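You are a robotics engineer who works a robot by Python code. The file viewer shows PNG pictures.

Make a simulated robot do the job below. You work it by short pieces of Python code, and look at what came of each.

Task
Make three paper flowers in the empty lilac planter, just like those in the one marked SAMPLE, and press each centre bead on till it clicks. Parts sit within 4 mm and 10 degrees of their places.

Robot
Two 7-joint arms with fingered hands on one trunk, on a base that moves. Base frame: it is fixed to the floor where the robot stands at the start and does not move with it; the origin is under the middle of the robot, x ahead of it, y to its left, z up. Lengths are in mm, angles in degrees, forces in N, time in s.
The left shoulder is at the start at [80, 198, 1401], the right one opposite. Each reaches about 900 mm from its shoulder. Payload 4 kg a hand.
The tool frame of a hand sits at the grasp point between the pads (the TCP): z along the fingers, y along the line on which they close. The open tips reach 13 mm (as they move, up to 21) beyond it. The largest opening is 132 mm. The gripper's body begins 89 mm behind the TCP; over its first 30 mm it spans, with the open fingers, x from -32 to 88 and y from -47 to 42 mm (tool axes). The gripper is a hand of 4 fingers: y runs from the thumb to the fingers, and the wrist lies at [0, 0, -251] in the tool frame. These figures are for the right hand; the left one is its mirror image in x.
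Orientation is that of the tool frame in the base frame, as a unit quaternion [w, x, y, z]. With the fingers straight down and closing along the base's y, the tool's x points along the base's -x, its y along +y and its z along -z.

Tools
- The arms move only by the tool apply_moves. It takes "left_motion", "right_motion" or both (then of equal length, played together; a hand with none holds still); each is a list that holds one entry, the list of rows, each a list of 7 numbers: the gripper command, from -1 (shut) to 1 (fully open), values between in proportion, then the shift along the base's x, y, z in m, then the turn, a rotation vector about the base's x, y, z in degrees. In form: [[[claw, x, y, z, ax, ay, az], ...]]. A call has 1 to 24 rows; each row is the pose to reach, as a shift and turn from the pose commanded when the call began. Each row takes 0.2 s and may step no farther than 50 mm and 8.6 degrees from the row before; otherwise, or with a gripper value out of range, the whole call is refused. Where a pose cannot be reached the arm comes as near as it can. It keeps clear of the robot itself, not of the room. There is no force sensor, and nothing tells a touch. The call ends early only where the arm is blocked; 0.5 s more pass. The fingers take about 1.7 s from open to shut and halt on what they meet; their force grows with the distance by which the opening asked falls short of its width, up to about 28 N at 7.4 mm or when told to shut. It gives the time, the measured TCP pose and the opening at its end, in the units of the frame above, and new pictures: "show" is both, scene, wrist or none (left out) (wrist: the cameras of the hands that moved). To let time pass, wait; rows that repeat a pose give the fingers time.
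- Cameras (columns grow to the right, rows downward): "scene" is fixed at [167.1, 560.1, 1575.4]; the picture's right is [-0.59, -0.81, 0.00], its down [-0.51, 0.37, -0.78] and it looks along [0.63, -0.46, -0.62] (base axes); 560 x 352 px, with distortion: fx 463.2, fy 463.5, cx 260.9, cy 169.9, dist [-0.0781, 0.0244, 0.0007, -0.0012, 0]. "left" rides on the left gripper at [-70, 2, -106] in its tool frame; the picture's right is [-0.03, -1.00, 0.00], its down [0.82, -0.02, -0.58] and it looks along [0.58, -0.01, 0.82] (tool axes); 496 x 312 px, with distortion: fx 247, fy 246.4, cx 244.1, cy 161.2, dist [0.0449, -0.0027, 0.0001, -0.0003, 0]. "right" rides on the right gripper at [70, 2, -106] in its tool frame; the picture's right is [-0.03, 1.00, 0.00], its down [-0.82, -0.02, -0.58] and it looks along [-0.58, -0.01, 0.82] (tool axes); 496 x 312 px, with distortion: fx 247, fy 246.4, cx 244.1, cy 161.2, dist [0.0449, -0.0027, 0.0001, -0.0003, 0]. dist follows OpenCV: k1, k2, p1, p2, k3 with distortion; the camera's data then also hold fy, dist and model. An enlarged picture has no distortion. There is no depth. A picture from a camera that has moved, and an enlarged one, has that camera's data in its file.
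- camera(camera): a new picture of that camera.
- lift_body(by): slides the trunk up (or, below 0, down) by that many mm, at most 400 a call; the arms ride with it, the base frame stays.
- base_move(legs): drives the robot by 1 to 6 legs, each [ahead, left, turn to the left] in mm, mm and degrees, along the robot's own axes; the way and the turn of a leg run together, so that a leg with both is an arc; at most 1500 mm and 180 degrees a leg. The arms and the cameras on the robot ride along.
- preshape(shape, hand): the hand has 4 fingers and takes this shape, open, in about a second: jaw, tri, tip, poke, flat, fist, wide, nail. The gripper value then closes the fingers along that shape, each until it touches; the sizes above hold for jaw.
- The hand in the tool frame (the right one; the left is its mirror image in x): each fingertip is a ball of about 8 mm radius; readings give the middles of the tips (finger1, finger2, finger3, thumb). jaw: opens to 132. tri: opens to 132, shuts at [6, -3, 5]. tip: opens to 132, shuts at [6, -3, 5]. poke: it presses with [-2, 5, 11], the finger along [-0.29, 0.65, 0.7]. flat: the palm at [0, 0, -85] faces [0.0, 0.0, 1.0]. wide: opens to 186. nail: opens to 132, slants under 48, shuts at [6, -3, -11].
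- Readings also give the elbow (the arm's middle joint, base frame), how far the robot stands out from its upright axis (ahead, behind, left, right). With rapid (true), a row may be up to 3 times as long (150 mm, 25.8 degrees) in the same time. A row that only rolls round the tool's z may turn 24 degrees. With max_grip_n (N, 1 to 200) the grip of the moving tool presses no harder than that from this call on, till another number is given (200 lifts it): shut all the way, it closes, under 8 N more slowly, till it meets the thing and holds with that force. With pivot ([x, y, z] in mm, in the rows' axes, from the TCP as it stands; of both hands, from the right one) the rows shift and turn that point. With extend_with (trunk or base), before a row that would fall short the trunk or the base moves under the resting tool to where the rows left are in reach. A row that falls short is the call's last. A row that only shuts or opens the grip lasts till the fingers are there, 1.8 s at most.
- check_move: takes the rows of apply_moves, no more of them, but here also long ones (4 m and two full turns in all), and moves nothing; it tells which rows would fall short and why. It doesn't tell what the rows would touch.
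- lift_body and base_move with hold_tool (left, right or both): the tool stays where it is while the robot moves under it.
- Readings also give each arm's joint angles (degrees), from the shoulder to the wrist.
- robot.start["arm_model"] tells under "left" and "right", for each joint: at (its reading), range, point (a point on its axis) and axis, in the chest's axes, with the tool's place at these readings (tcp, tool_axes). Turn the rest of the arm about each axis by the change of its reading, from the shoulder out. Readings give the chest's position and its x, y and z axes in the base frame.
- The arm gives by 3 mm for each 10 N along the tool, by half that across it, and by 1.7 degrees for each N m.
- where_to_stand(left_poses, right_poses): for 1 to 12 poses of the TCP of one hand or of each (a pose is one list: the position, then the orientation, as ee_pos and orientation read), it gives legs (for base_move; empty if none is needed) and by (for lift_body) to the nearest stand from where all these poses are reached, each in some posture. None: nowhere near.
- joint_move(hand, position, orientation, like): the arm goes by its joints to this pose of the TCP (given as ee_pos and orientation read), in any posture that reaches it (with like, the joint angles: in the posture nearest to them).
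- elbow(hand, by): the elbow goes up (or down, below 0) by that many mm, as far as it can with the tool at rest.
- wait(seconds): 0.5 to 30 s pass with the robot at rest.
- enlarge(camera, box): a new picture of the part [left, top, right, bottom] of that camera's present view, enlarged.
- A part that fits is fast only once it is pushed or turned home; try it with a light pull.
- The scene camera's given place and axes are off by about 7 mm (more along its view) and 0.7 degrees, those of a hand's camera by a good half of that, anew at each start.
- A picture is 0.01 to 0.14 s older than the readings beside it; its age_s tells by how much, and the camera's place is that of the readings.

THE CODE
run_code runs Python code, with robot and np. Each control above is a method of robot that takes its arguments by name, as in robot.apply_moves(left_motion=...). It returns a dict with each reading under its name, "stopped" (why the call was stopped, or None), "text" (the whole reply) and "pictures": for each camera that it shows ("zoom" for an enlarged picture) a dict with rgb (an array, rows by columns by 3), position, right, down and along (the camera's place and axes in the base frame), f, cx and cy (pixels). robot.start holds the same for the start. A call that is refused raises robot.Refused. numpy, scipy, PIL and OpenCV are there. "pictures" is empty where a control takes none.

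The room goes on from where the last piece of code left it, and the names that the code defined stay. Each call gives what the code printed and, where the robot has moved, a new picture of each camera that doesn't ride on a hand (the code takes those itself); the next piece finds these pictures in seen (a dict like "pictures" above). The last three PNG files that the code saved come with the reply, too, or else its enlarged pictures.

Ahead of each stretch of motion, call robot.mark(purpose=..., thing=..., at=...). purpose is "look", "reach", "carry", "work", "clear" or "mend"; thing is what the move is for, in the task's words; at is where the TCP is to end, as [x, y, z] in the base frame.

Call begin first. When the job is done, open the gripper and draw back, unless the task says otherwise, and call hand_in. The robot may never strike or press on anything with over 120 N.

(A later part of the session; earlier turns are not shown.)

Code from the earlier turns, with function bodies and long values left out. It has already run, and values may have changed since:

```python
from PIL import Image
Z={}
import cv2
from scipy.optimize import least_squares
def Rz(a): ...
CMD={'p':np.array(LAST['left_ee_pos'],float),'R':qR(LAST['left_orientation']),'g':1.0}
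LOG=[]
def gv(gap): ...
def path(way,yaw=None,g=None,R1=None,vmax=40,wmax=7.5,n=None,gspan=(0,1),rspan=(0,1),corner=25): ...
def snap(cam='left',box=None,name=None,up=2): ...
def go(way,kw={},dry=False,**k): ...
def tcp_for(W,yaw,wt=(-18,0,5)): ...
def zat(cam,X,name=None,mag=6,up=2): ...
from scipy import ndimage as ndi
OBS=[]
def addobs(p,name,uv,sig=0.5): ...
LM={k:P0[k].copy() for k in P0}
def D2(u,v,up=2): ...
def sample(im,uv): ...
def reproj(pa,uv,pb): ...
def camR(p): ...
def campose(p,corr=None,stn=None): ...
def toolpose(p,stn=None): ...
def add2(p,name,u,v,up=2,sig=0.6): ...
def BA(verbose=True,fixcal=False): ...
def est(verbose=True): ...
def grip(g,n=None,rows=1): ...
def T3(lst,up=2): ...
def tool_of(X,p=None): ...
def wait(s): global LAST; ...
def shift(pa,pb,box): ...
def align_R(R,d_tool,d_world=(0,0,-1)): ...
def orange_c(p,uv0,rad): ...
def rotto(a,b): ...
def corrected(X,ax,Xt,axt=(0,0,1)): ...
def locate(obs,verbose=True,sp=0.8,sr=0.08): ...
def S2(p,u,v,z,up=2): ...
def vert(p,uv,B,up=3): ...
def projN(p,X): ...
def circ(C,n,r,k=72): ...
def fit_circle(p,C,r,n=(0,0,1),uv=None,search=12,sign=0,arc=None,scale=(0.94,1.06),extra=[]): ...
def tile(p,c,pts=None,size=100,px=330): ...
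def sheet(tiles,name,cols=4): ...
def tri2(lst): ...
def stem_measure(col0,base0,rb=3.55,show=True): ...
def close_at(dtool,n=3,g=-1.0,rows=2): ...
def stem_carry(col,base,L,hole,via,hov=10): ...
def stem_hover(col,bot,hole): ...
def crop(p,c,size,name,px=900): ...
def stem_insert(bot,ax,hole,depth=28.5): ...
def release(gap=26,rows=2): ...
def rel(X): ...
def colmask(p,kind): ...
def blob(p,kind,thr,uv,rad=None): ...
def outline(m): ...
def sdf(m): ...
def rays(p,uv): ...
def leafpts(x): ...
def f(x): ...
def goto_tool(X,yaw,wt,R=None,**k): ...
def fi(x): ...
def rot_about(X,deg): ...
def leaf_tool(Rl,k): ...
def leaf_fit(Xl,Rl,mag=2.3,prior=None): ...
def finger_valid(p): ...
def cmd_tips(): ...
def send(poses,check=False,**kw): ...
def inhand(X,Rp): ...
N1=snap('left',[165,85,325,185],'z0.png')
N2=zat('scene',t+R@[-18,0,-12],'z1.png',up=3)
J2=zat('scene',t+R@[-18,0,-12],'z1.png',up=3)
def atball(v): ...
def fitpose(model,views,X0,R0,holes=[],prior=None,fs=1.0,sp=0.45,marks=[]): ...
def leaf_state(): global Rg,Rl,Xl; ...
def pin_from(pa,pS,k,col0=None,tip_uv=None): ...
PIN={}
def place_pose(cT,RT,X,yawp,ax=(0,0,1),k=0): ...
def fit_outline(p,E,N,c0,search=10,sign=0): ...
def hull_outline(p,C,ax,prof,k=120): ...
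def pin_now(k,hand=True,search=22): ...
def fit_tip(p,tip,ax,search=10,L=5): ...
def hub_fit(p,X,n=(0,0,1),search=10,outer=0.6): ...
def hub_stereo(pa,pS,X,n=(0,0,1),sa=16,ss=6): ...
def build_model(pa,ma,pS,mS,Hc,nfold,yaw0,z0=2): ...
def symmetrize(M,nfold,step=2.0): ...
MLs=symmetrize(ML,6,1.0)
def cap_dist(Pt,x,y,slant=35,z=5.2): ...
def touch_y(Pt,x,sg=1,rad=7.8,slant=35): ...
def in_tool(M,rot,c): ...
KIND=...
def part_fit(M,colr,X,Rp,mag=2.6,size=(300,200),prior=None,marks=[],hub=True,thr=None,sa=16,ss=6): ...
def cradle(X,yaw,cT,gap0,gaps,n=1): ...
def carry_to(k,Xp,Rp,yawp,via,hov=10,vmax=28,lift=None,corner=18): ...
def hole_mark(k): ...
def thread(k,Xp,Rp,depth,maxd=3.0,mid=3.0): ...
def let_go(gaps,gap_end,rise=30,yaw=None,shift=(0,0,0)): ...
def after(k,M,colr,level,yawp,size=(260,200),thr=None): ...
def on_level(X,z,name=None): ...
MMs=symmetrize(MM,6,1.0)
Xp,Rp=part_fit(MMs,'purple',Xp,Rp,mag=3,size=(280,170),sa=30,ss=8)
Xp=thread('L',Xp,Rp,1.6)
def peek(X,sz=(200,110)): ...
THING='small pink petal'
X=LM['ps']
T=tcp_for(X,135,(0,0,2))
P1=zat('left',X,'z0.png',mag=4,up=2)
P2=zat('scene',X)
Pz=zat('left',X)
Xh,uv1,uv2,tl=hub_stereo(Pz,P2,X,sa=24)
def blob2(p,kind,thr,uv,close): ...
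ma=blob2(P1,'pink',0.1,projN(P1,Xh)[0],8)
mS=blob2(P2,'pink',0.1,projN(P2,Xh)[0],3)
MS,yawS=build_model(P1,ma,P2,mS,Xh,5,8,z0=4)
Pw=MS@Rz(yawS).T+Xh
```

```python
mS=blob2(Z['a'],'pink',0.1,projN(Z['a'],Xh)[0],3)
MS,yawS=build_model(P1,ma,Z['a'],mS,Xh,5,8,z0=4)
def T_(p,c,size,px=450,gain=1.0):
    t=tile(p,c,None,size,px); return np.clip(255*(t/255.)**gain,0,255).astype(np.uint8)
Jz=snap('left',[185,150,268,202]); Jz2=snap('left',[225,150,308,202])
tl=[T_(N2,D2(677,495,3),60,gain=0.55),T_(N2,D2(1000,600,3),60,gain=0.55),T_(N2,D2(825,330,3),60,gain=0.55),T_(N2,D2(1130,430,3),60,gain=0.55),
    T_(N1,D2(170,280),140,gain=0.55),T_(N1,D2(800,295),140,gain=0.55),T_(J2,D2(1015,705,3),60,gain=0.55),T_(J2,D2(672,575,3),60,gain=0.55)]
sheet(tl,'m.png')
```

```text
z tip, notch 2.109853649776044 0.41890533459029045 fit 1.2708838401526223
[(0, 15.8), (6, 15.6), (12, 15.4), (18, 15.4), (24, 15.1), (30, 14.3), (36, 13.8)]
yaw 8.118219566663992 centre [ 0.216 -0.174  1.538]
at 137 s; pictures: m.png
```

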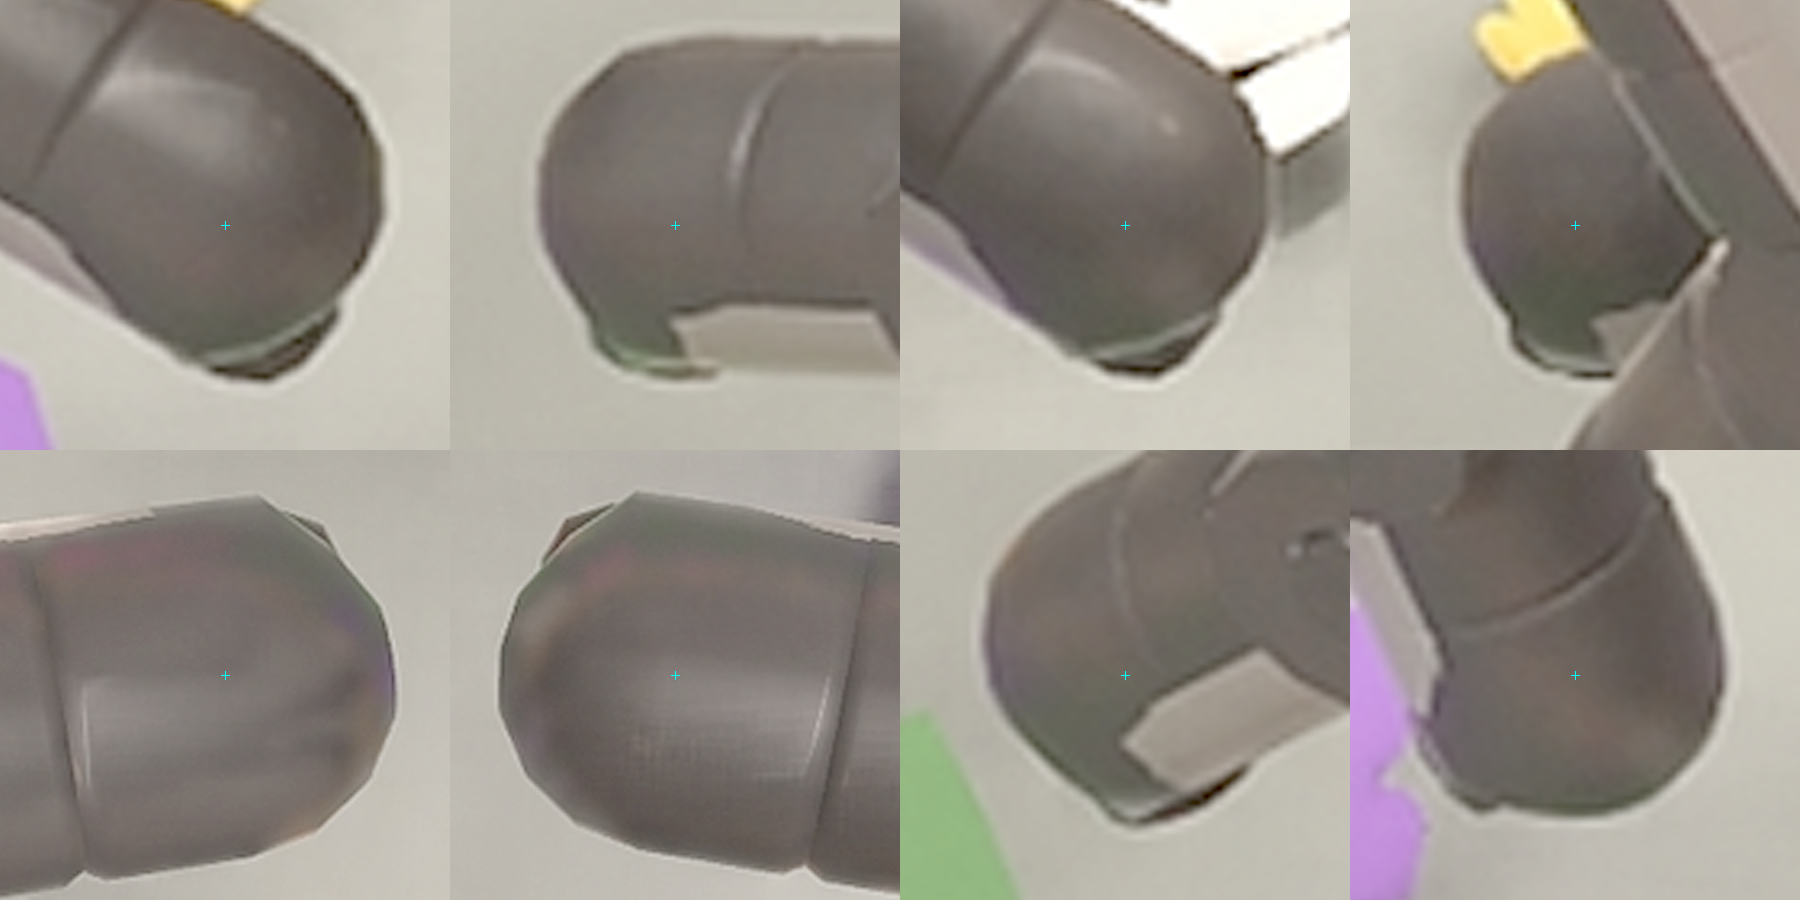

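```python
MS,yawS=build_model(P1,ma,P2,blob2(P2,'pink',0.1,projN(P2,Xh)[0],3),Xh,5,8,z0=4)
o,d=rays(P1,outline(ma)); zz=Xh[2]+2.8; Pq=(o+d*((zz-o[2])/d[:,2])[:,None]-Xh)@Rz(yawS)
MSs=symmetrize(Pq,5,1.0); af=np.abs((np.arange(0,360,1.0)+36)%72-36); MSs[:,2]=3.0-1.0*(af/36)**2; MSs=MSs[af<29]
print(np.hypot(*MSs[[0,10,18,25],:2].T))
r=robot.preshape(shape='nail',hand='left'); CMD['g']=1.0
NB=-10.7
cS=np.array([-18,0,NB+7.6+2.9])
T,R1=goto_tool(Xh,yawS+108,cS); print(T)
robot.mark(purpose='reach',thing=THING,at=[float(a) for a in T])
go([T+[0,0,14]],R1=R1,g=gv(31),kw={'max_grip_n':1})
def blob(p,kind,thr,uv,rad=None): return blob2(p,kind,thr,uv,CLOSE[0] if p['cam']=='left' else CLOSE[1])
CLOSE=[8,3]
Xp,Rp=part_fit(MSs,'pink',Xh,Rz(yawS),mag=4,size=(260,110),prior=3,thr=(0.1,0.1))
peek(Xp+[0,0,6],(420,200))
```

```text
z tip, notch 2.545725608259119 1.3426215398469747 fit 0.4610617043298124
[(0, 15.7), (6, 15.5), (12, 15.3), (18, 15.3), (24, 15.0), (30, 14.3), (36, 13.5)]
yaw 8.00434094905305 centre [-0.006  0.048  2.14 ]
[15.733 15.311 15.277 14.86 ]
[954.714 102.062 831.241]
t 139.6 cmd [954.714 102.062 845.241] yaw 116.4 err [0.786 1.138 0.659] rot [-0.124  0.158 -0.274] gap 44.1 stopped None
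   tips [[-17.6, 25.1, -11.6], [17.5, 24.2, -10.2], [17.8, -25.0, -11.6], [-18.8, -27.8, -10.7]] q [48.8, 28.7, 6.6, 50.0, 147.7, 103.2, -18.5] chest [278.4, -119.3, 1422.4]
part [946.966 118.423 830.892] tilt 0.9 n [0.001 0.015] yaw 8.0 err 0.11 | tool [-17.932   0.018  14.34 ] n [-0.015 -0.006] | est-cmd [ 0.224  0.272 -0.039]
at 140 s; pictures: scene, m.png, m3.png
```

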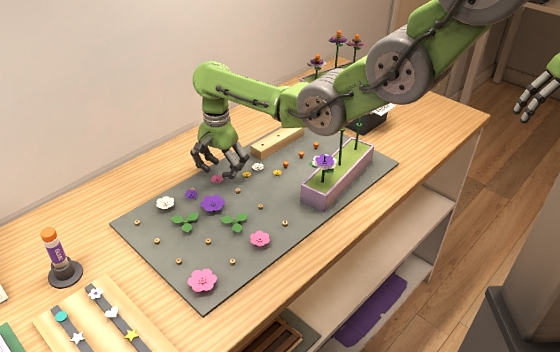

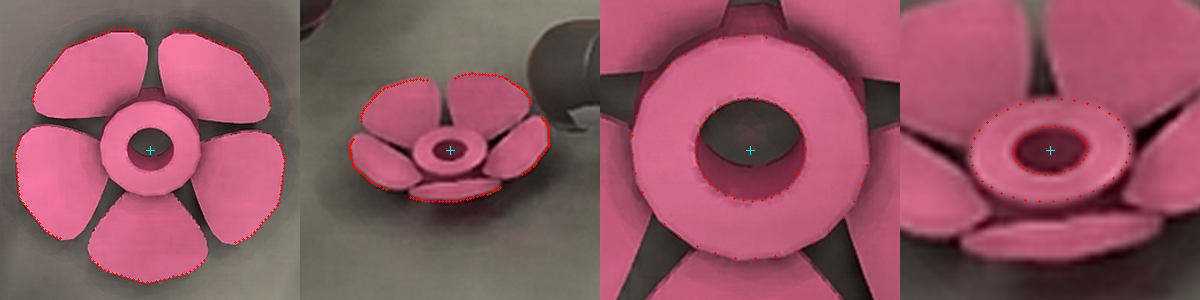

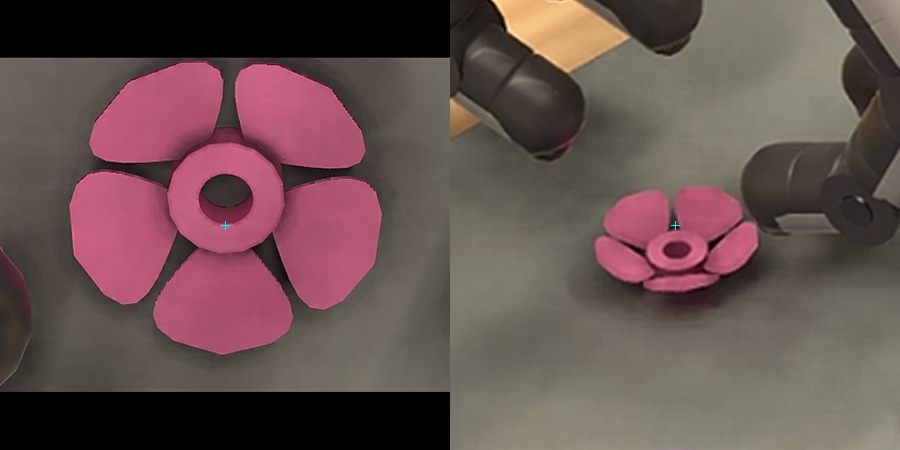

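```python
import inspect
print(Xp, Rp, THING)
pl=snap('left',name='a.png'); ps_=snap('scene',name='b.png')
peek(Xp)
print({k:v for k,v in LOG[-1]['r'].items() if k!='text'})
```

```text
[946.966 118.423 830.892] [[ 0.99  -0.14   0.001]
 [ 0.14   0.99   0.015]
 [-0.003 -0.015  1.   ]] small pink petal
{'stopped': None, 'time_s': 139.6, 'left_ee_pos': [955.5, 103.2, 845.9], 'left_orientation': [0.001, 0.849, -0.529, -0.002], 'left_finger_gap': 44.1, 'left_shape': 'nail', 'left_fingertips': [[-17.6, 25.1, -11.6], [17.5, 24.2, -10.2], [17.8, -25.0, -11.6], [-18.8, -27.8, -10.7]], 'left_joint angles': [48.8, 28.7, 6.6, 50.0, 147.7, 103.2, -18.5], 'left_elbow': [660.7, 36.2, 1160.1], 'right_ee_pos': [466.3, -458.8, 1050.8], 'right_orientation': [-0.001, 0.312, 0.95, 0.001], 'right_finger_gap': 132.2, 'right_shape': 'jaw', 'right_fingertips': [[17.8, 73.7, 4.9], [-18.4, 73.6, 5.0], [-18.1, -73.9, 5.1], [17.7, -73.9, 4.9]], 'right_joint angles': [-7.6, -52.4, 84.5, 84.9, 109.5, 160.0, 27.0], 'right_elbow': [212.6, -319.4, 1198.7], "left joints allow a turn about the tool's z of": [150.0, -190.0], 'trunk travel left (down, up)': [-828.0, 12.0], 'robot x, y, heading': [274.1, -117.9, -36.4], 'stands out': [475.0, 275.0, 661.0, 275.0], 'chest position': [278.4, -119.3, 1422.4], 'chest axes': [[0.8063, -0.5915, -0.0014], [0.5915, 0.8063, -0.0012], [0.0018, 0.0001, 1.0]]}
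at 140 s; pictures: a.png, b.png, m3.png
```

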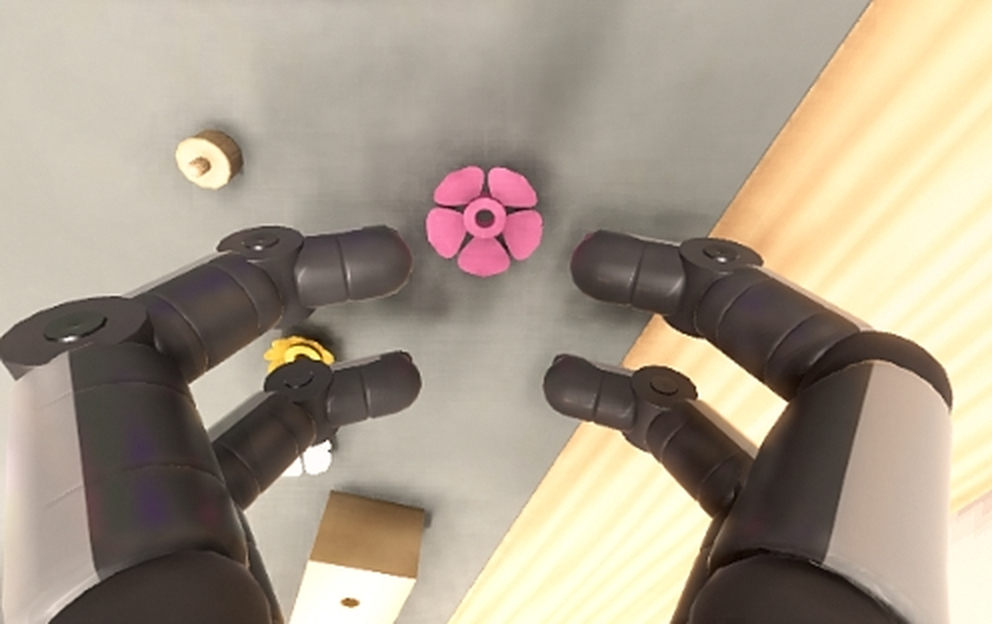

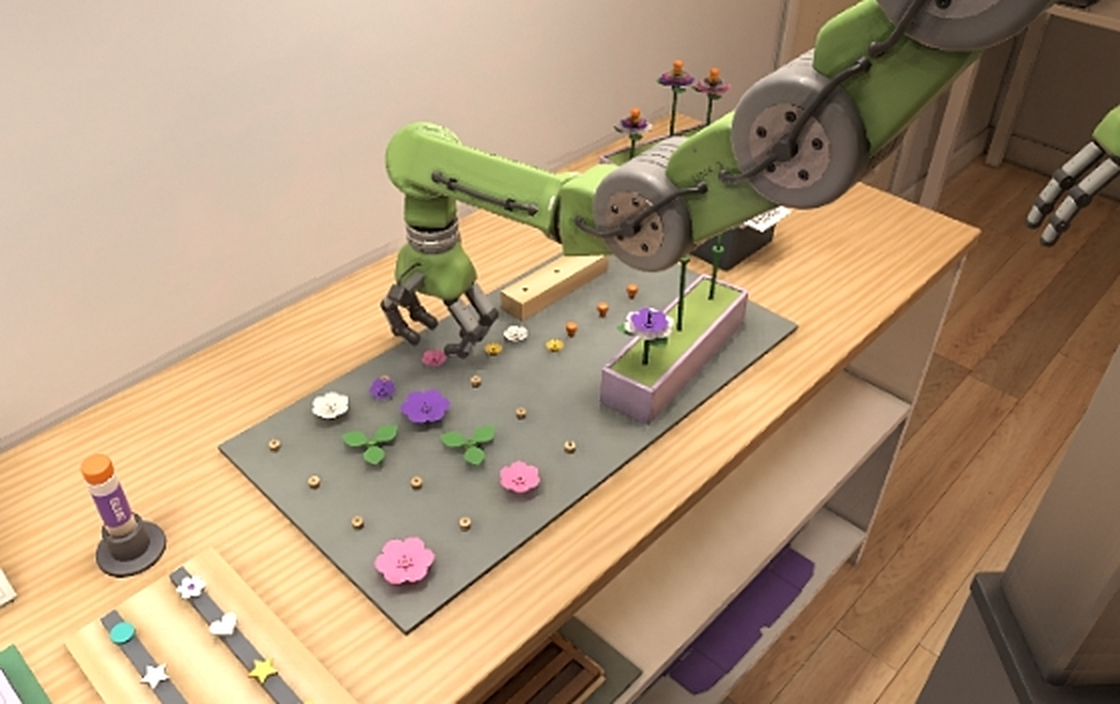

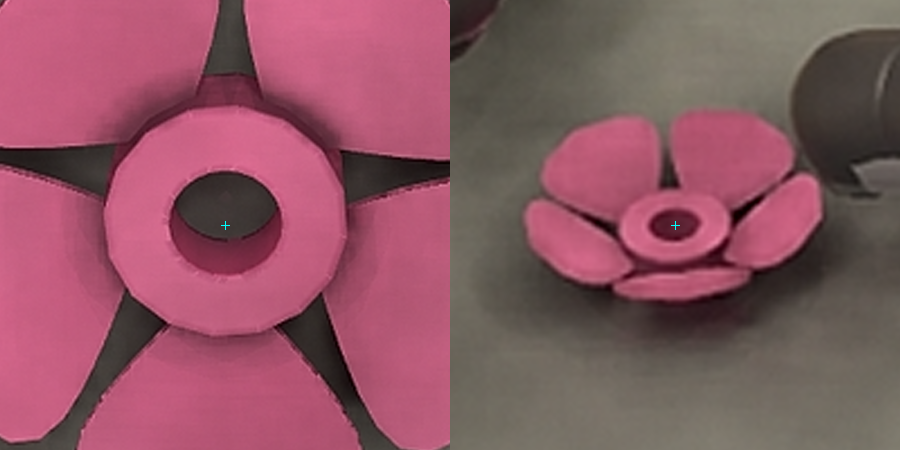

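```python
r=robot.camera(camera='left'); print({k:v for k,v in r.items() if k not in('pictures',)})
for L in LOG[-4:]: print(L['r']['time_s'],L['cmd'][2],L['r']['left_finger_gap'],L['r']['left_fingertips'])
print(MSs.shape, MSs[:,2].min(), MSs[:,2].max(), np.hypot(MSs[:,0],MSs[:,1]).max())
a=np.degrees(np.arctan2(MSs[:,1],MSs[:,0])); sel=(a>-37)&(a<37); o=np.argsort(a[sel]); print(np.c_[a[sel],np.hypot(MSs[sel,0],MSs[sel,1]),MSs[sel,2]][o].round(1))
```

```text
{'stopped': None, 'text': 'taken', 'taken': ''}
131.2 -0.6878787878787879 19.8 [[-18.1, 17.8, 5.4], [18.4, 17.1, 4.5], [17.7, -17.6, 5.7], [-17.9, -17.5, 4.9]]
133.6 -0.4242424242424242 38.0 [[-18.2, 27.1, 4.9], [18.3, 27.5, 5.3], [17.7, -26.7, 4.9], [-18.1, -27.5, 5.8]]
136.7 -0.5151515151515151 32.7 [[-18.1, 23.6, 4.9], [17.8, 24.1, 5.5], [17.6, -24.5, 5.0], [-18.6, -24.0, 5.1]]
139.6 -0.5303030303030303 44.1 [[-17.6, 25.1, -11.6], [17.5, 24.2, -10.2], [17.8, -25.0, -11.6], [-18.8, -27.8, -10.7]]
(285, 3) 2.3950617283950617 3.0 15.732755967732748
[[-28.   14.6   2.4]
 [-27.   14.7   2.4]
 [-26.   14.8   2.5]
 [-25.   14.9   2.5]
 [-24.   14.9   2.6]
 [-23.   15.    2.6]
 [-22.   15.1   2.6]
 [-21.   15.2   2.7]
 [-20.   15.2   2.7]
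 [-19.   15.3   2.7]
 [-18.   15.3   2.8]
 [-17.   15.3   2.8]
 [-16.   15.3   2.8]
 [-15.   15.3   2.8]
 [-14.   15.3   2.8]
 [-13.   15.3   2.9]
 [-12.   15.3   2.9]
 [-11.   15.3   2.9]
 [-10.   15.3   2.9]
 [ -9.   15.4   2.9]
 [ -8.   15.4   3. ]
 [ -7.   15.4   3. ]
 [ -6.   15.5   3. ]
 [ -5.   15.5   3. ]
 [ -4.   15.6   3. ]
 [ -3.   15.6   3. ]
 [ -2.   15.7   3. ]
 [ -1.   15.7   3. ]
 [  0.   15.7   3. ]
 [  1.   15.7   3. ]
 [  2.   15.7   3. ]
 [  3.   15.6   3. ]
 [  4.   15.6   3. ]
 [  5.   15.5   3. ]
 [  6.   15.5   3. ]
 [  7.   15.4   3. ]
 [  8.   15.4   3. ]
 [  9.   15.4   2.9]
 [ 10.   15.3   2.9]
 [ 11.   15.3   2.9]
 [ 12.   15.3   2.9]
 [ 13.   15.3   2.9]
 [ 14.   15.3   2.8]
 [ 15.   15.3   2.8]
 [ 16.   15.3   2.8]
 [ 17.   15.3   2.8]
 [ 18.   15.3   2.8]
 [ 19.   15.3   2.7]
 [ 20.   15.2   2.7]
 [ 21.   15.2   2.7]
 [ 22.   15.1   2.6]
 [ 23.   15.    2.6]
 [ 24.   14.9   2.6]
 [ 25.   14.9   2.5]
 [ 26.   14.8   2.5]
 [ 27.   14.7   2.4]
 [ 28.   14.6   2.4]]
at 140 s; pictures: none, as the robot has not moved
```

```python
cS=np.array([-18,-0.3,-0.2])
T,R1=goto_tool(Xp,116.4,cS); print(T)
robot.mark(purpose='reach',thing=THING,at=[float(a) for a in T])
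ps=path([T],R1=R1,g=gv(29),vmax=6)
send(ps+[(T,R1,-1.0)],max_grip_n=1)
wait(0.5)
Xq,Rq=part_fit(MSs,'pink',Xp,Rp,mag=4,size=(260,110))
pl=snap('left',name='a.png')
```

```text
[954.477 101.895 830.731]
t 141.7 cmd [954.477 101.895 830.731] yaw 116.6 err [-0.577  0.505 -1.131] rot [ 0.073  0.326 -0.358] gap 18.3 stopped None
   tips [[-17.5, 20.1, -10.9], [18.2, 11.7, -10.9], [17.8, -11.7, -11.1], [-18.1, -21.3, -11.3]] q [48.8, 30.3, 4.5, 47.5, 149.5, 99.1, -16.6] chest [278.4, -119.3, 1422.4]
t 142.2 cmd [954.477 101.895 830.731] yaw 116.6 err [-0.477  0.605 -0.831] rot [-0.085  0.289 -0.358] gap 12.3 stopped None
   tips [[-17.5, 20.1, -10.9], [17.9, 7.0, -10.1], [17.7, -6.6, -9.5], [-18.3, -19.4, -11.2]] q [48.8, 30.2, 4.5, 47.6, 149.5, 99.1, -16.6] chest [278.3, -119.3, 1422.4]
part [946.34  118.219 831.43 ] tilt 1.3 n [0.003 0.023] yaw 7.8 err 0.08 | tool [-17.69   -0.329  -1.072] n [-0.02  -0.009] | est-cmd [-0.597  0.32  -0.393]
at 142 s; pictures: scene, m.png, a.png
```

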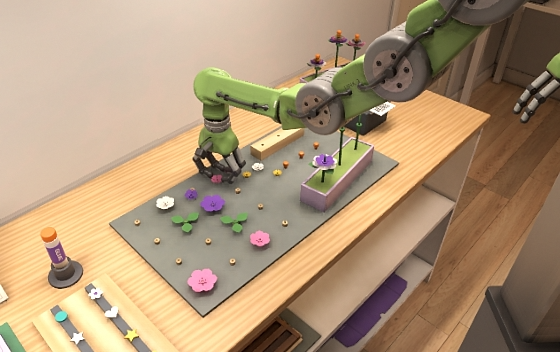

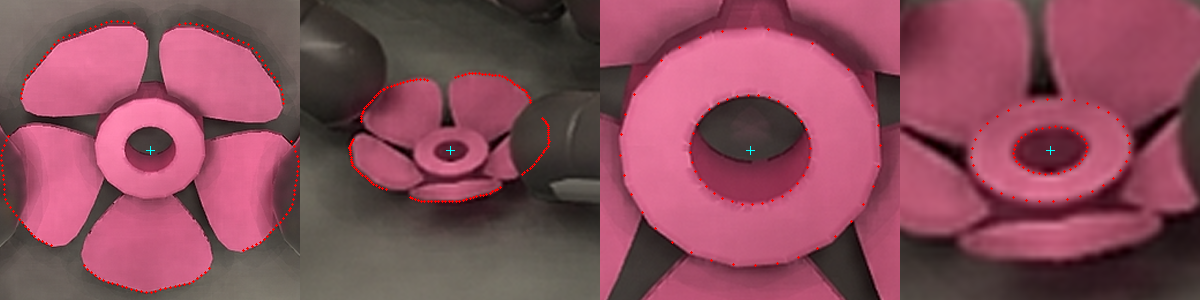

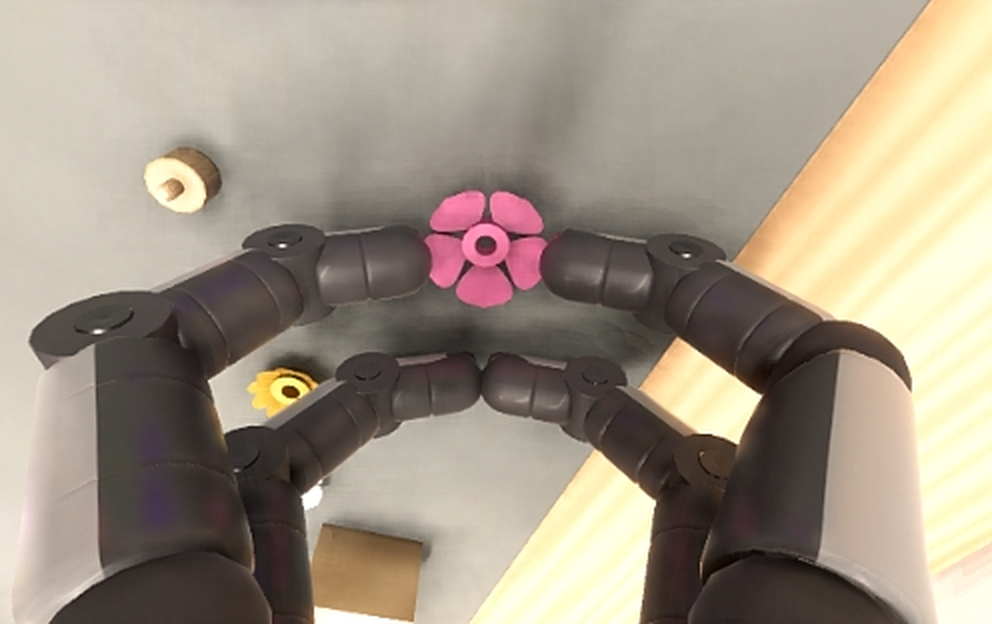

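```python
robot.mark(purpose='carry',thing=THING,at=[float(a) for a in CMD['p']+[0,0,9]])
p0=CMD['p'].copy()
send([(p0+[0,0,z],CMD['R'],-1.0) for z in [0.5,1.0,1.6,2.3,3.2,4.5,6.5,9]])
Xq2,Rq2=part_fit(MSs,'pink',Xq+[0,0,7.5],Rq,mag=4,size=(260,110))
pl=snap('left',name='a.png')
```

```text
t 144.1 cmd [954.477 101.895 839.731] yaw 116.6 err [ 0.723  0.605 -1.331] rot [-0.085  0.289 -0.358] gap 9.9 stopped None
   tips [[-18.1, 20.3, -9.9], [17.7, 7.4, -10.9], [17.7, -6.9, -10.9], [-18.1, -18.1, -10.0]] q [48.8, 29.3, 5.8, 49.0, 148.5, 101.5, -17.6] chest [278.4, -119.3, 1422.4]
part [946.604 117.051 838.035] tilt 1.6 n [ 0.019 -0.019] yaw 7.8 err 0.04 | tool [-17.309   0.746   0.61 ] n [ 0.024 -0.005] | est-cmd [ 0.453 -0.038 -1.124]
at 144 s; pictures: scene, m.png, a.png
```

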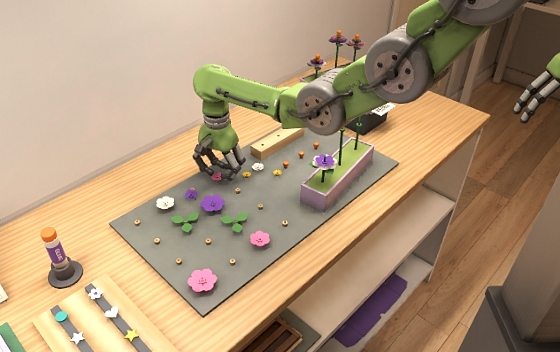

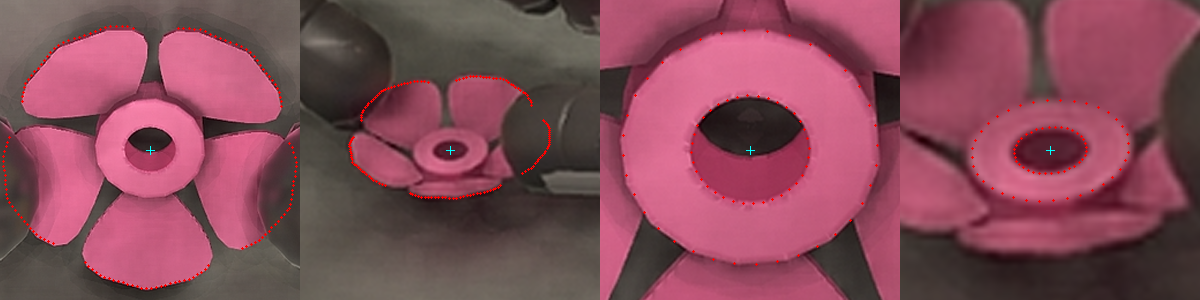

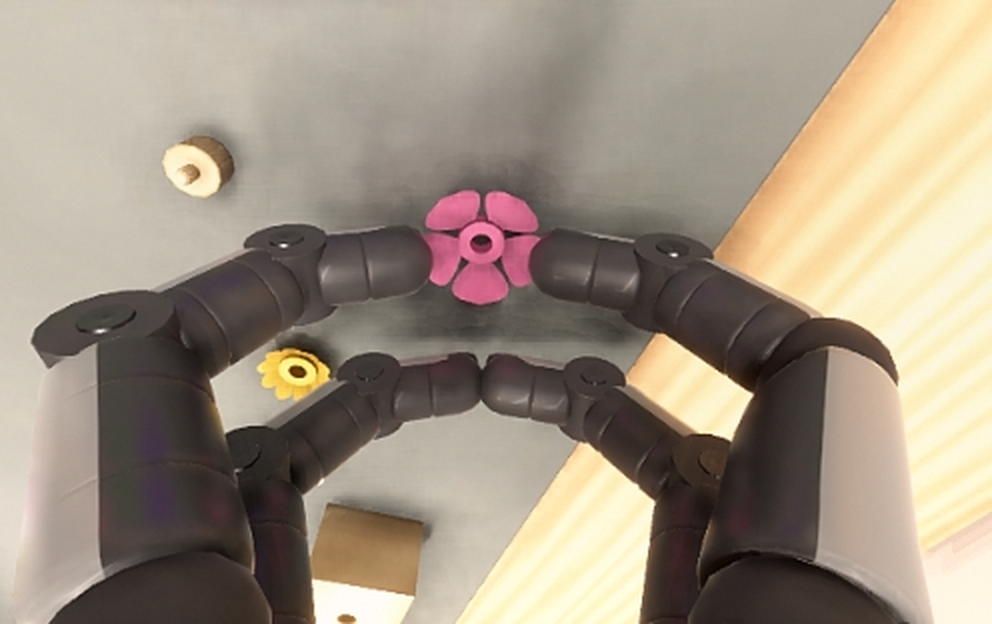

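```python
Xh,Rh=carry_to('L',Xq2,Rq2,16.4,[(880,45,-5),(790,-28,8)],hov=10,corner=25)
sheet(pin_now('L',hand=False),'m2.png')
Xh,Rh=part_fit(MSs,'pink',Xh,Rh,mag=4,size=(260,110))
pl=snap('left',name='a.png'); print(PIN['L'])
```

```text
T [757.091 -60.105 961.936] yaw 124.8
t 147.9 cmd [757.091 -60.105 961.936] yaw 124.8 err [-0.391  0.505 -0.036] rot [ 0.002 -0.053  0.012] gap 9.8 stopped None
   tips [[-18.1, 20.3, -9.9], [17.7, 7.4, -10.9], [17.7, -6.9, -10.9], [-18.1, -18.1, -10.0]] q [27.0, -24.0, 38.3, 101.3, 116.5, 153.0, -20.0] chest [276.9, -120.5, 1422.8]
pin L scene only [ 0.069 -0.215 73.6  ] score 4.4
part [745.411 -46.078 962.257] tilt 0.7 n [ 0.004 -0.011] yaw 16.8 err 0.29 | tool [-17.957   0.823  -0.595] n [0.031 0.001] | est-cmd [-0.795 -0.29   0.082]
(array([746.078, -46.184, 921.31 ]), array([ 0.001, -0.002,  1.   ]), array([746.101, -46.257, 951.01 ]))
at 148 s; pictures: scene, m2.png, m.png, a.png
```

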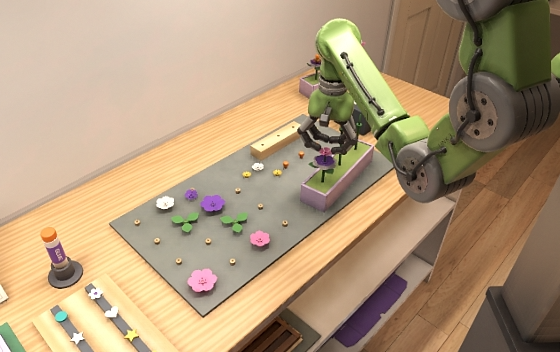

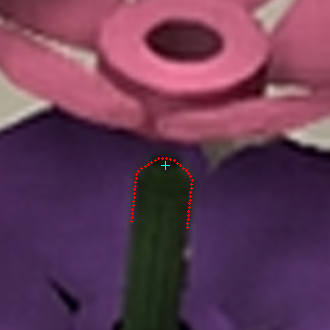

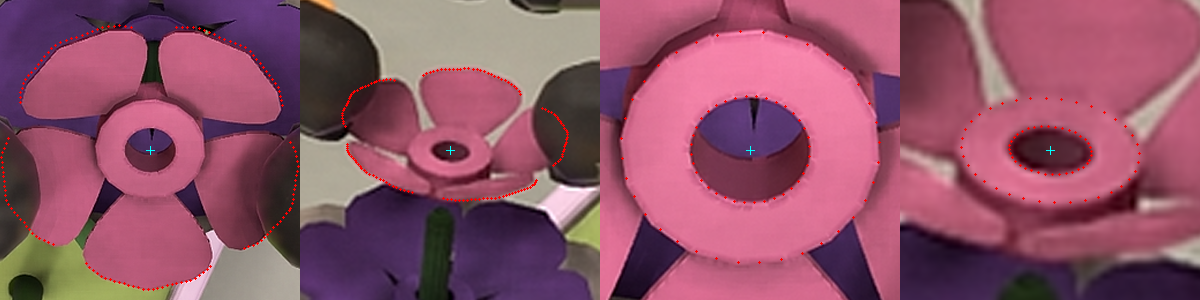

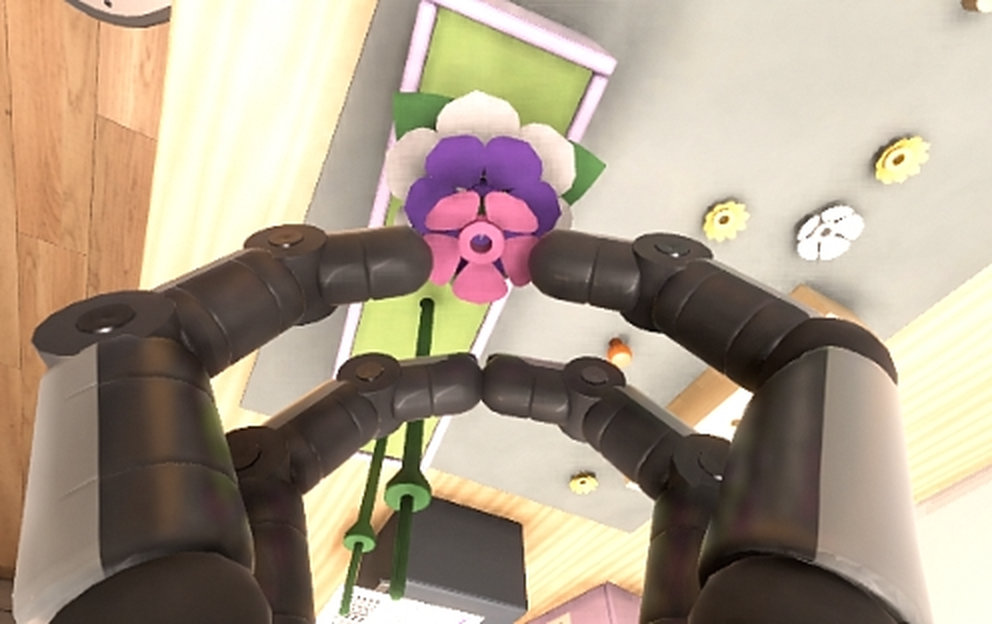

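```python
print(MMs[:,2].max(),np.hypot(MMs[:,0],MMs[:,1]).max(),MLs[:,2].max(),np.hypot(MLs[:,0],MLs[:,1]).max())
robot.mark(purpose='carry',thing=THING,at=[float(a) for a in CMD['p']-[0,0,18]])
Xs=thread('L',Xh,Rh,7.0)
peek(Xs,(260,130))
```

```text
3.323202374334106 21.91882539008019 3.824709383934382 29.015221523869414
offset [ 0.708 -0.231 -0.001] hub top above tip 11.246043442886148
t 149.8 cmd [757.785 -60.292 943.689] yaw 124.8 err [ 0.715 -0.708 -0.589] rot [ 0.002 -0.053  0.012] gap 9.8 stopped None
   tips [[-18.1, 20.3, -9.9], [17.7, 7.4, -10.9], [17.7, -6.9, -10.9], [-18.1, -18.1, -10.0]] q [26.9, -21.5, 32.6, 102.1, 121.1, 147.4, -15.3] chest [276.9, -120.5, 1422.8]
at 150 s; pictures: scene, m3.png
```

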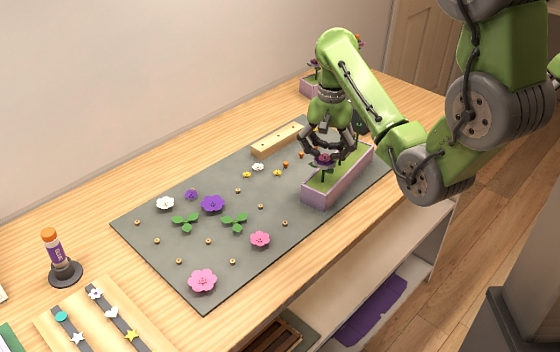

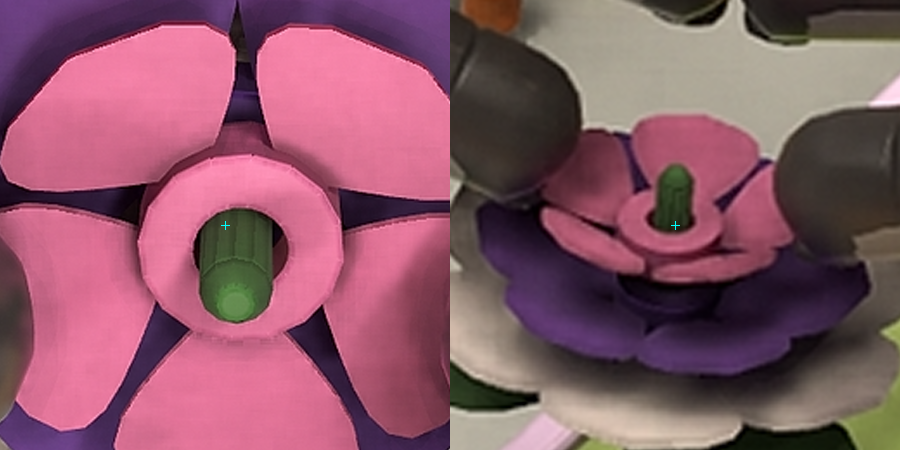

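```python
let_go([21,25,29],29,rise=28)
X_,R_=after('L',MSs,'pink',4,16.4,size=(260,130))
pl=snap('left',name='a.png')
```

```text
t 152.7 cmd [757.785 -60.292 971.689] yaw 124.8 err [-0.285  1.392 -0.389] rot [ 0.002 -0.053  0.012] gap 27.0 stopped None
   tips [[-18.0, 22.5, -10.2], [18.0, 21.6, -10.0], [18.0, -21.6, -10.7], [-17.9, -22.4, -10.9]] q [27.0, -25.0, 41.5, 100.1, 114.0, 155.8, -22.5] chest [276.8, -120.5, 1422.8]
pin L scene only [ 0.73  -0.514 73.596] score 6.7
   stereo [ 0.388 -0.129 73.974] 0.04 len 88.97463563143896 score 5.6
part [740.509 -46.505 940.206] tilt 28.3 n [-0.383  0.279] yaw 50.1 err 1.01 | tool [-22.043   6.457  30.443] n [-0.43   0.154] | est-cmd [ 0.203 -0.178 -0.597]
seat height over collar 17.4 (want 20.0) off axis [-6.165 -0.013  0.051]
at 153 s; pictures: scene, m2.png, m.png, a.png
```

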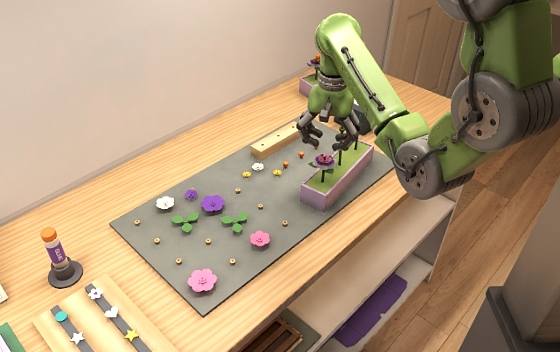

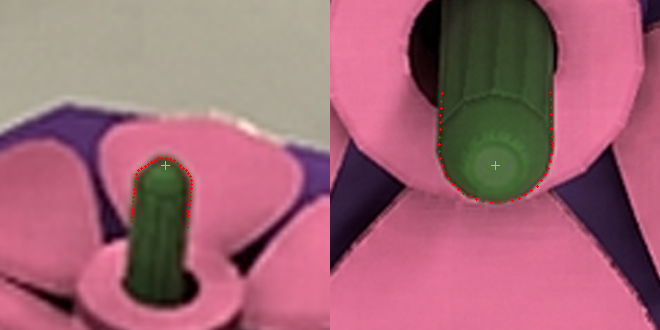

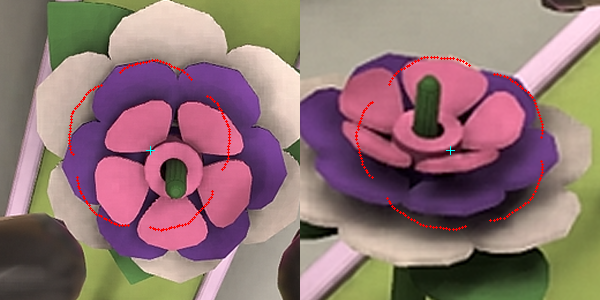

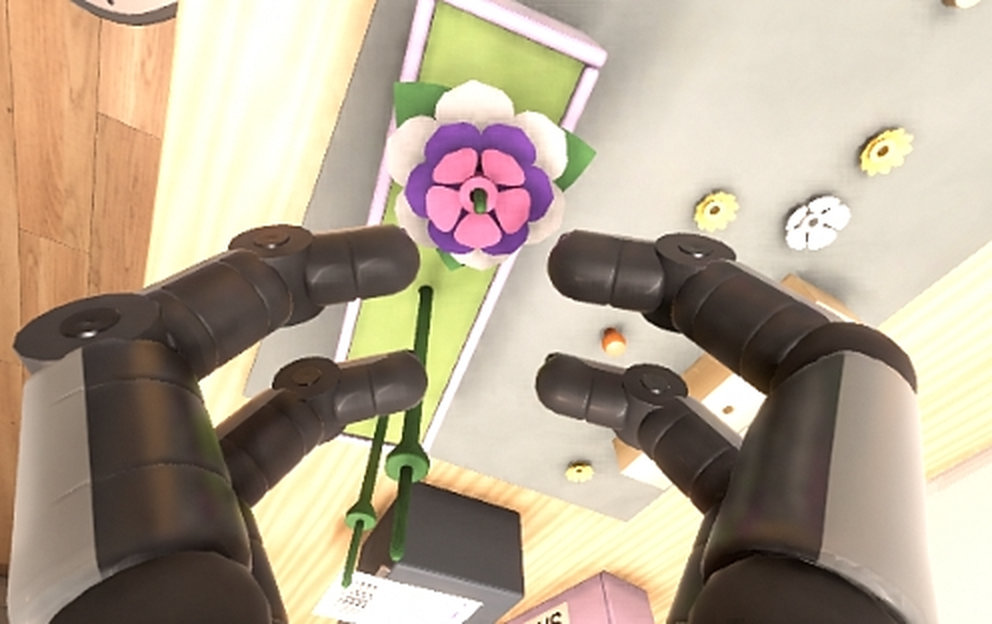

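```python
print(KIND); 
ts=[]
for k in ['y1','y2']:
    X=np.array(LM[k]); print(k,X)
    a=zat('left',X); b=zat('scene',X); ts+= [tile(a,projN(a,X)[0],None,110,400),tile(b,projN(b,X)[0],None,70,400)]
sheet(ts,'m3.png')
```

```text
{'white': ('white', 0.6), 'purple': ('purple', 0.08), 'pink': ('pink', 0.07), 'yellow': ('yellow', 0.12), 'green': ('green', 0.06)}
y1 [917.379  49.16  831.918]
y2 [877.097 -17.062 832.024]
at 153 s; pictures: m3.png
```

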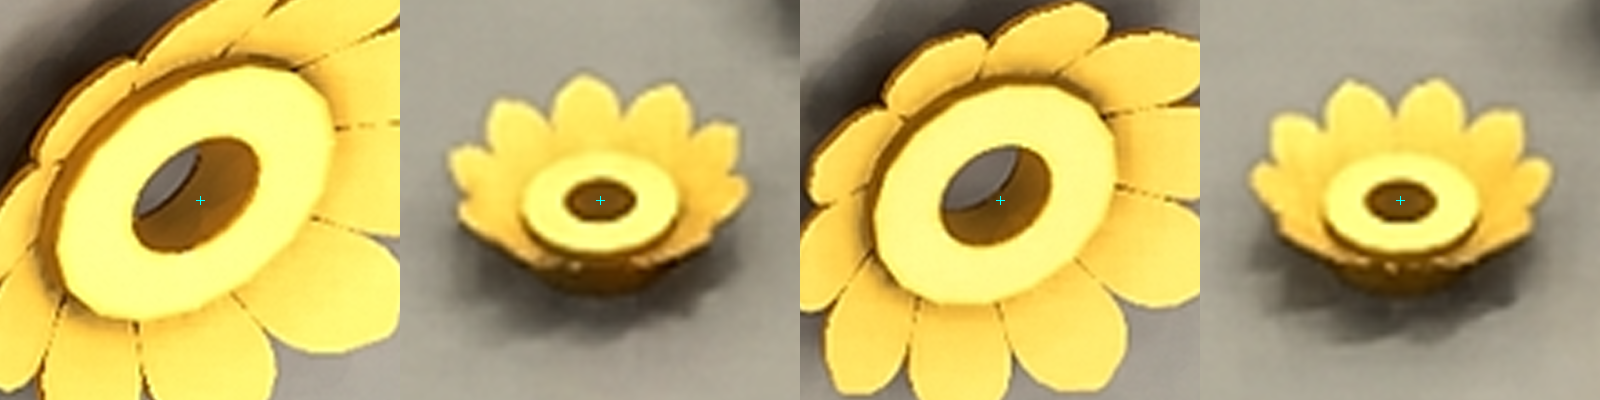

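```python
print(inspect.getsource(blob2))
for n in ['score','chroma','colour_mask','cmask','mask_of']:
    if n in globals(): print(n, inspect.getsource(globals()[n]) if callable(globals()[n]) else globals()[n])
p=zat('left',PIN['L'][2],mag=2.6); u,v=projN(p,PIN['L'][2]-[0,0,10])[0]; print(p['rgb'].shape,u,v)
for du,dv in [(0,-60),(0,-110),(-50,0),(-90,0),(0,60),(0,-150)]:
    print(du,dv,p['rgb'][int(v+dv),int(u+du)])
```

```text
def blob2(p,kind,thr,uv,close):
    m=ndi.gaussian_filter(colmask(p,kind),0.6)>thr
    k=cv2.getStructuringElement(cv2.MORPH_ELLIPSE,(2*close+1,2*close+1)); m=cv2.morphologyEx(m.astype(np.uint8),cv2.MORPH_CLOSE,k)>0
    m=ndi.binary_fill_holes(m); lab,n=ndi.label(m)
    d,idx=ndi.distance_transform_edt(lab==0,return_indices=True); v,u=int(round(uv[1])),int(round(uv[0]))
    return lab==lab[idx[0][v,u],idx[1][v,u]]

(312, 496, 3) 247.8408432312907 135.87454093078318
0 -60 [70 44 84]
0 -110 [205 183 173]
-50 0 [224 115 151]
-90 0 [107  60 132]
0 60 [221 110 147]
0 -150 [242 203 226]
at 153 s; pictures: 582_zoom.png
```

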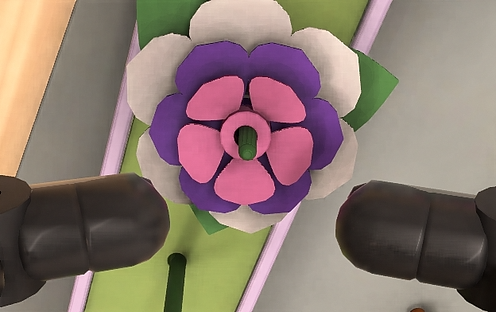

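```python
_colmask0=colmask
def colmask(p,kind):
    im=p['rgb'].astype(float); r,g,b=im[:,:,0],im[:,:,1],im[:,:,2]; s=r+g+b+20
    if kind=='pink': return np.minimum((r-g)/s*0.6+(b-g)/s*0.6,(r-b)/s*0.7+0.04)
    if kind=='purple': return np.minimum((b-g)/s,(b-r)/s+0.12)
    if kind=='yellow': return np.minimum((np.minimum(r,g)-b)/s,(r-g)/s*2+0.18)
    return _colmask0(p,kind)
X_,R_=after('L',MSs,'pink',4,16.4,size=(260,130))
def ortho(p,X,z,half=16,px=360,n=(0,0,1)):
    g=np.linspace(-half,half,px); xx,yy=np.meshgrid(g,g)   # picture right = +x, up = +y
    P=np.stack([X[0]+xx,X[1]-yy,np.full_like(xx,z)],-1).reshape(-1,3); uv=projN(p,P).reshape(px,px,2).astype(np.float32)
    t=cv2.remap(p['rgb'],uv[...,0],uv[...,1],cv2.INTER_CUBIC); cv2.drawMarker(t,(px//2,px//2),(0,255,255),cv2.MARKER_CROSS,9,1); return t
ts=[]
for k in ['y1','y2']:
    X=on_level(np.array(LM[k]),831.5); LM[k]=X
    a=zat('left',X,mag=4); b=zat('scene',X); ts+=[ortho(a,X,X[2]+1.5),ortho(b,X,X[2]+1.5)]
sheet(ts,'m3.png')
```

```text
pin L scene only [ 0.73  -0.514 73.596] score 6.7
   stereo [ 0.388 -0.129 73.974] 0.04 len 88.97463563143806 score 5.6
part [746.608 -47.298 940.262] tilt 0.9 n [-0.011  0.011] yaw 16.9 err 0.15 | tool [-17.458   1.953  31.65 ] n [0.005 0.001] | est-cmd [-0.028  0.247  0.566]
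seat height over collar 17.6 (want 20.0) off axis [-0.067 -0.805 -0.004]
scene [917.72   48.983 831.5  ] stereo [916.946  49.627 832.512] 0.36
locate [ 0.238 -0.148  0.163] [-0.009 -0.028 -0.013] res mm [0.004 0.012]
scene [877.442 -17.345 831.5  ] stereo [877.089 -17.065 831.861] 0.01
locate [ 0.271 -0.256  0.193] [-0.02  -0.03  -0.011] res mm [0.003 0.016]
at 153 s; pictures: m.png, m2.png, m3.png
```

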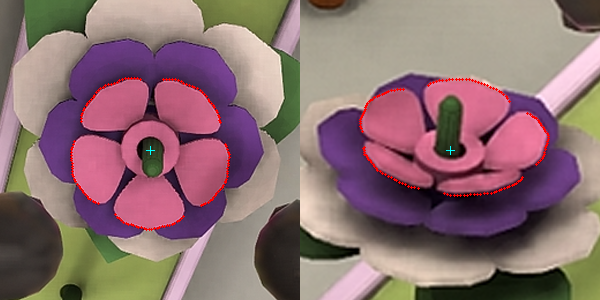

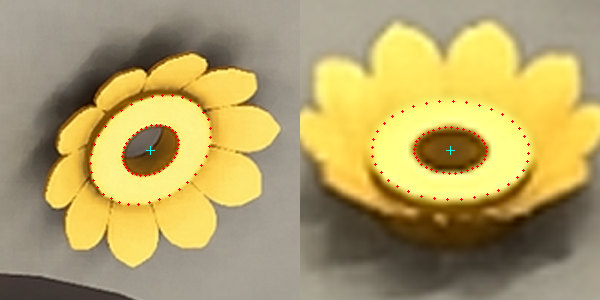

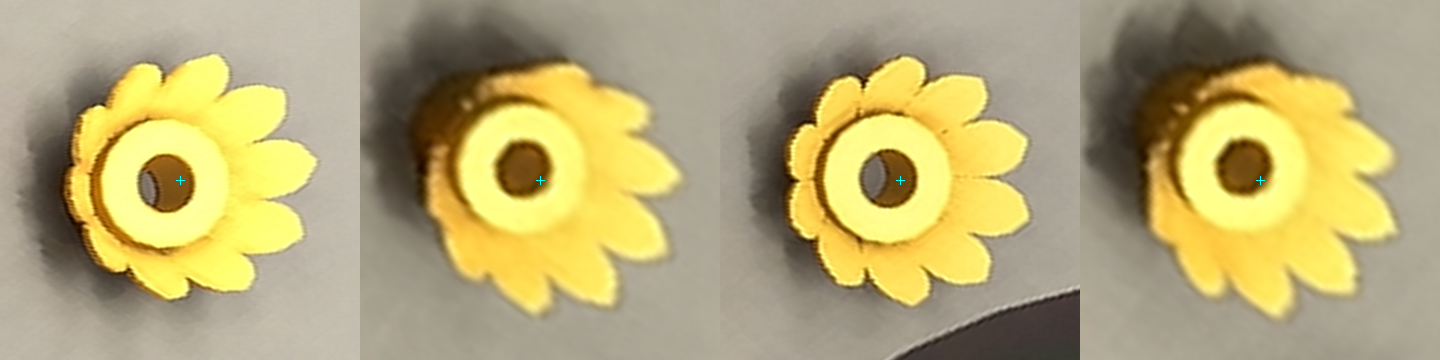

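```python
X=LM['y2']; a=zat('left',X,mag=6); b=zat('scene',X)
ma=blob2(a,'yellow',0.12,projN(a,X)[0],0); mb=blob2(b,'yellow',0.14,projN(b,X)[0],0)
# tips by hand model: r(angle), z(r)
def ymodel(rt,rn,zt,sl,pw):
    aa=np.arange(0,360,2.0); f=np.abs((aa+18)%36-18)/18; r=rt-(rt-rn)*f**pw; z=zt-(rt-r)*sl
    return np.c_[r*np.cos(np.radians(aa)),r*np.sin(np.radians(aa)),z]
Sa,Sb=sdf(ma),sdf(mb)
def res(x):
    M=ymodel(*x[:5]); P=M@Rz(x[5]).T+X; out=[]
    for p,S_,w in [(a,Sa,0.5),(b,Sb,1)]:
        o=campose(p)[0]; d=(X-o)[:2]; d/=np.linalg.norm(d); far=((P-X)[:,:2]@d)>-1
        uv=projN(p,P); out.append(w*far*(ndi.map_coordinates(S_,[uv[:,1],uv[:,0]],order=1,mode='nearest')+0.4))
    return np.r_[np.concatenate(out),(x[3]-0.7)*3]
sol=least_squares(res,[11.4,9.5,2.8,0.7,1.6,18],loss='cauchy'); print(sol.x,np.median(np.abs(sol.fun[sol.fun!=0])))
MYs=ymodel(*sol.x[:5]); P=MYs@Rz(sol.x[5]).T+X
sheet([tile(a,projN(a,X)[0],projN(a,np.repeat(P,2,0)),220,450),tile(b,projN(b,X)[0],projN(b,np.repeat(P,2,0)),80,450)],'m3.png')
print(Z.keys())
```

```text
[10.933  9.259  2.574  0.848  1.532 19.123] 0.3235929932195514
dict_keys(['s1', 's2', 's3', 'r1', 'r2', 's4', 'a', 'b', 'c', 'd', 'lf', 'h', 'u'])
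at 153 s; pictures: m3.png
```

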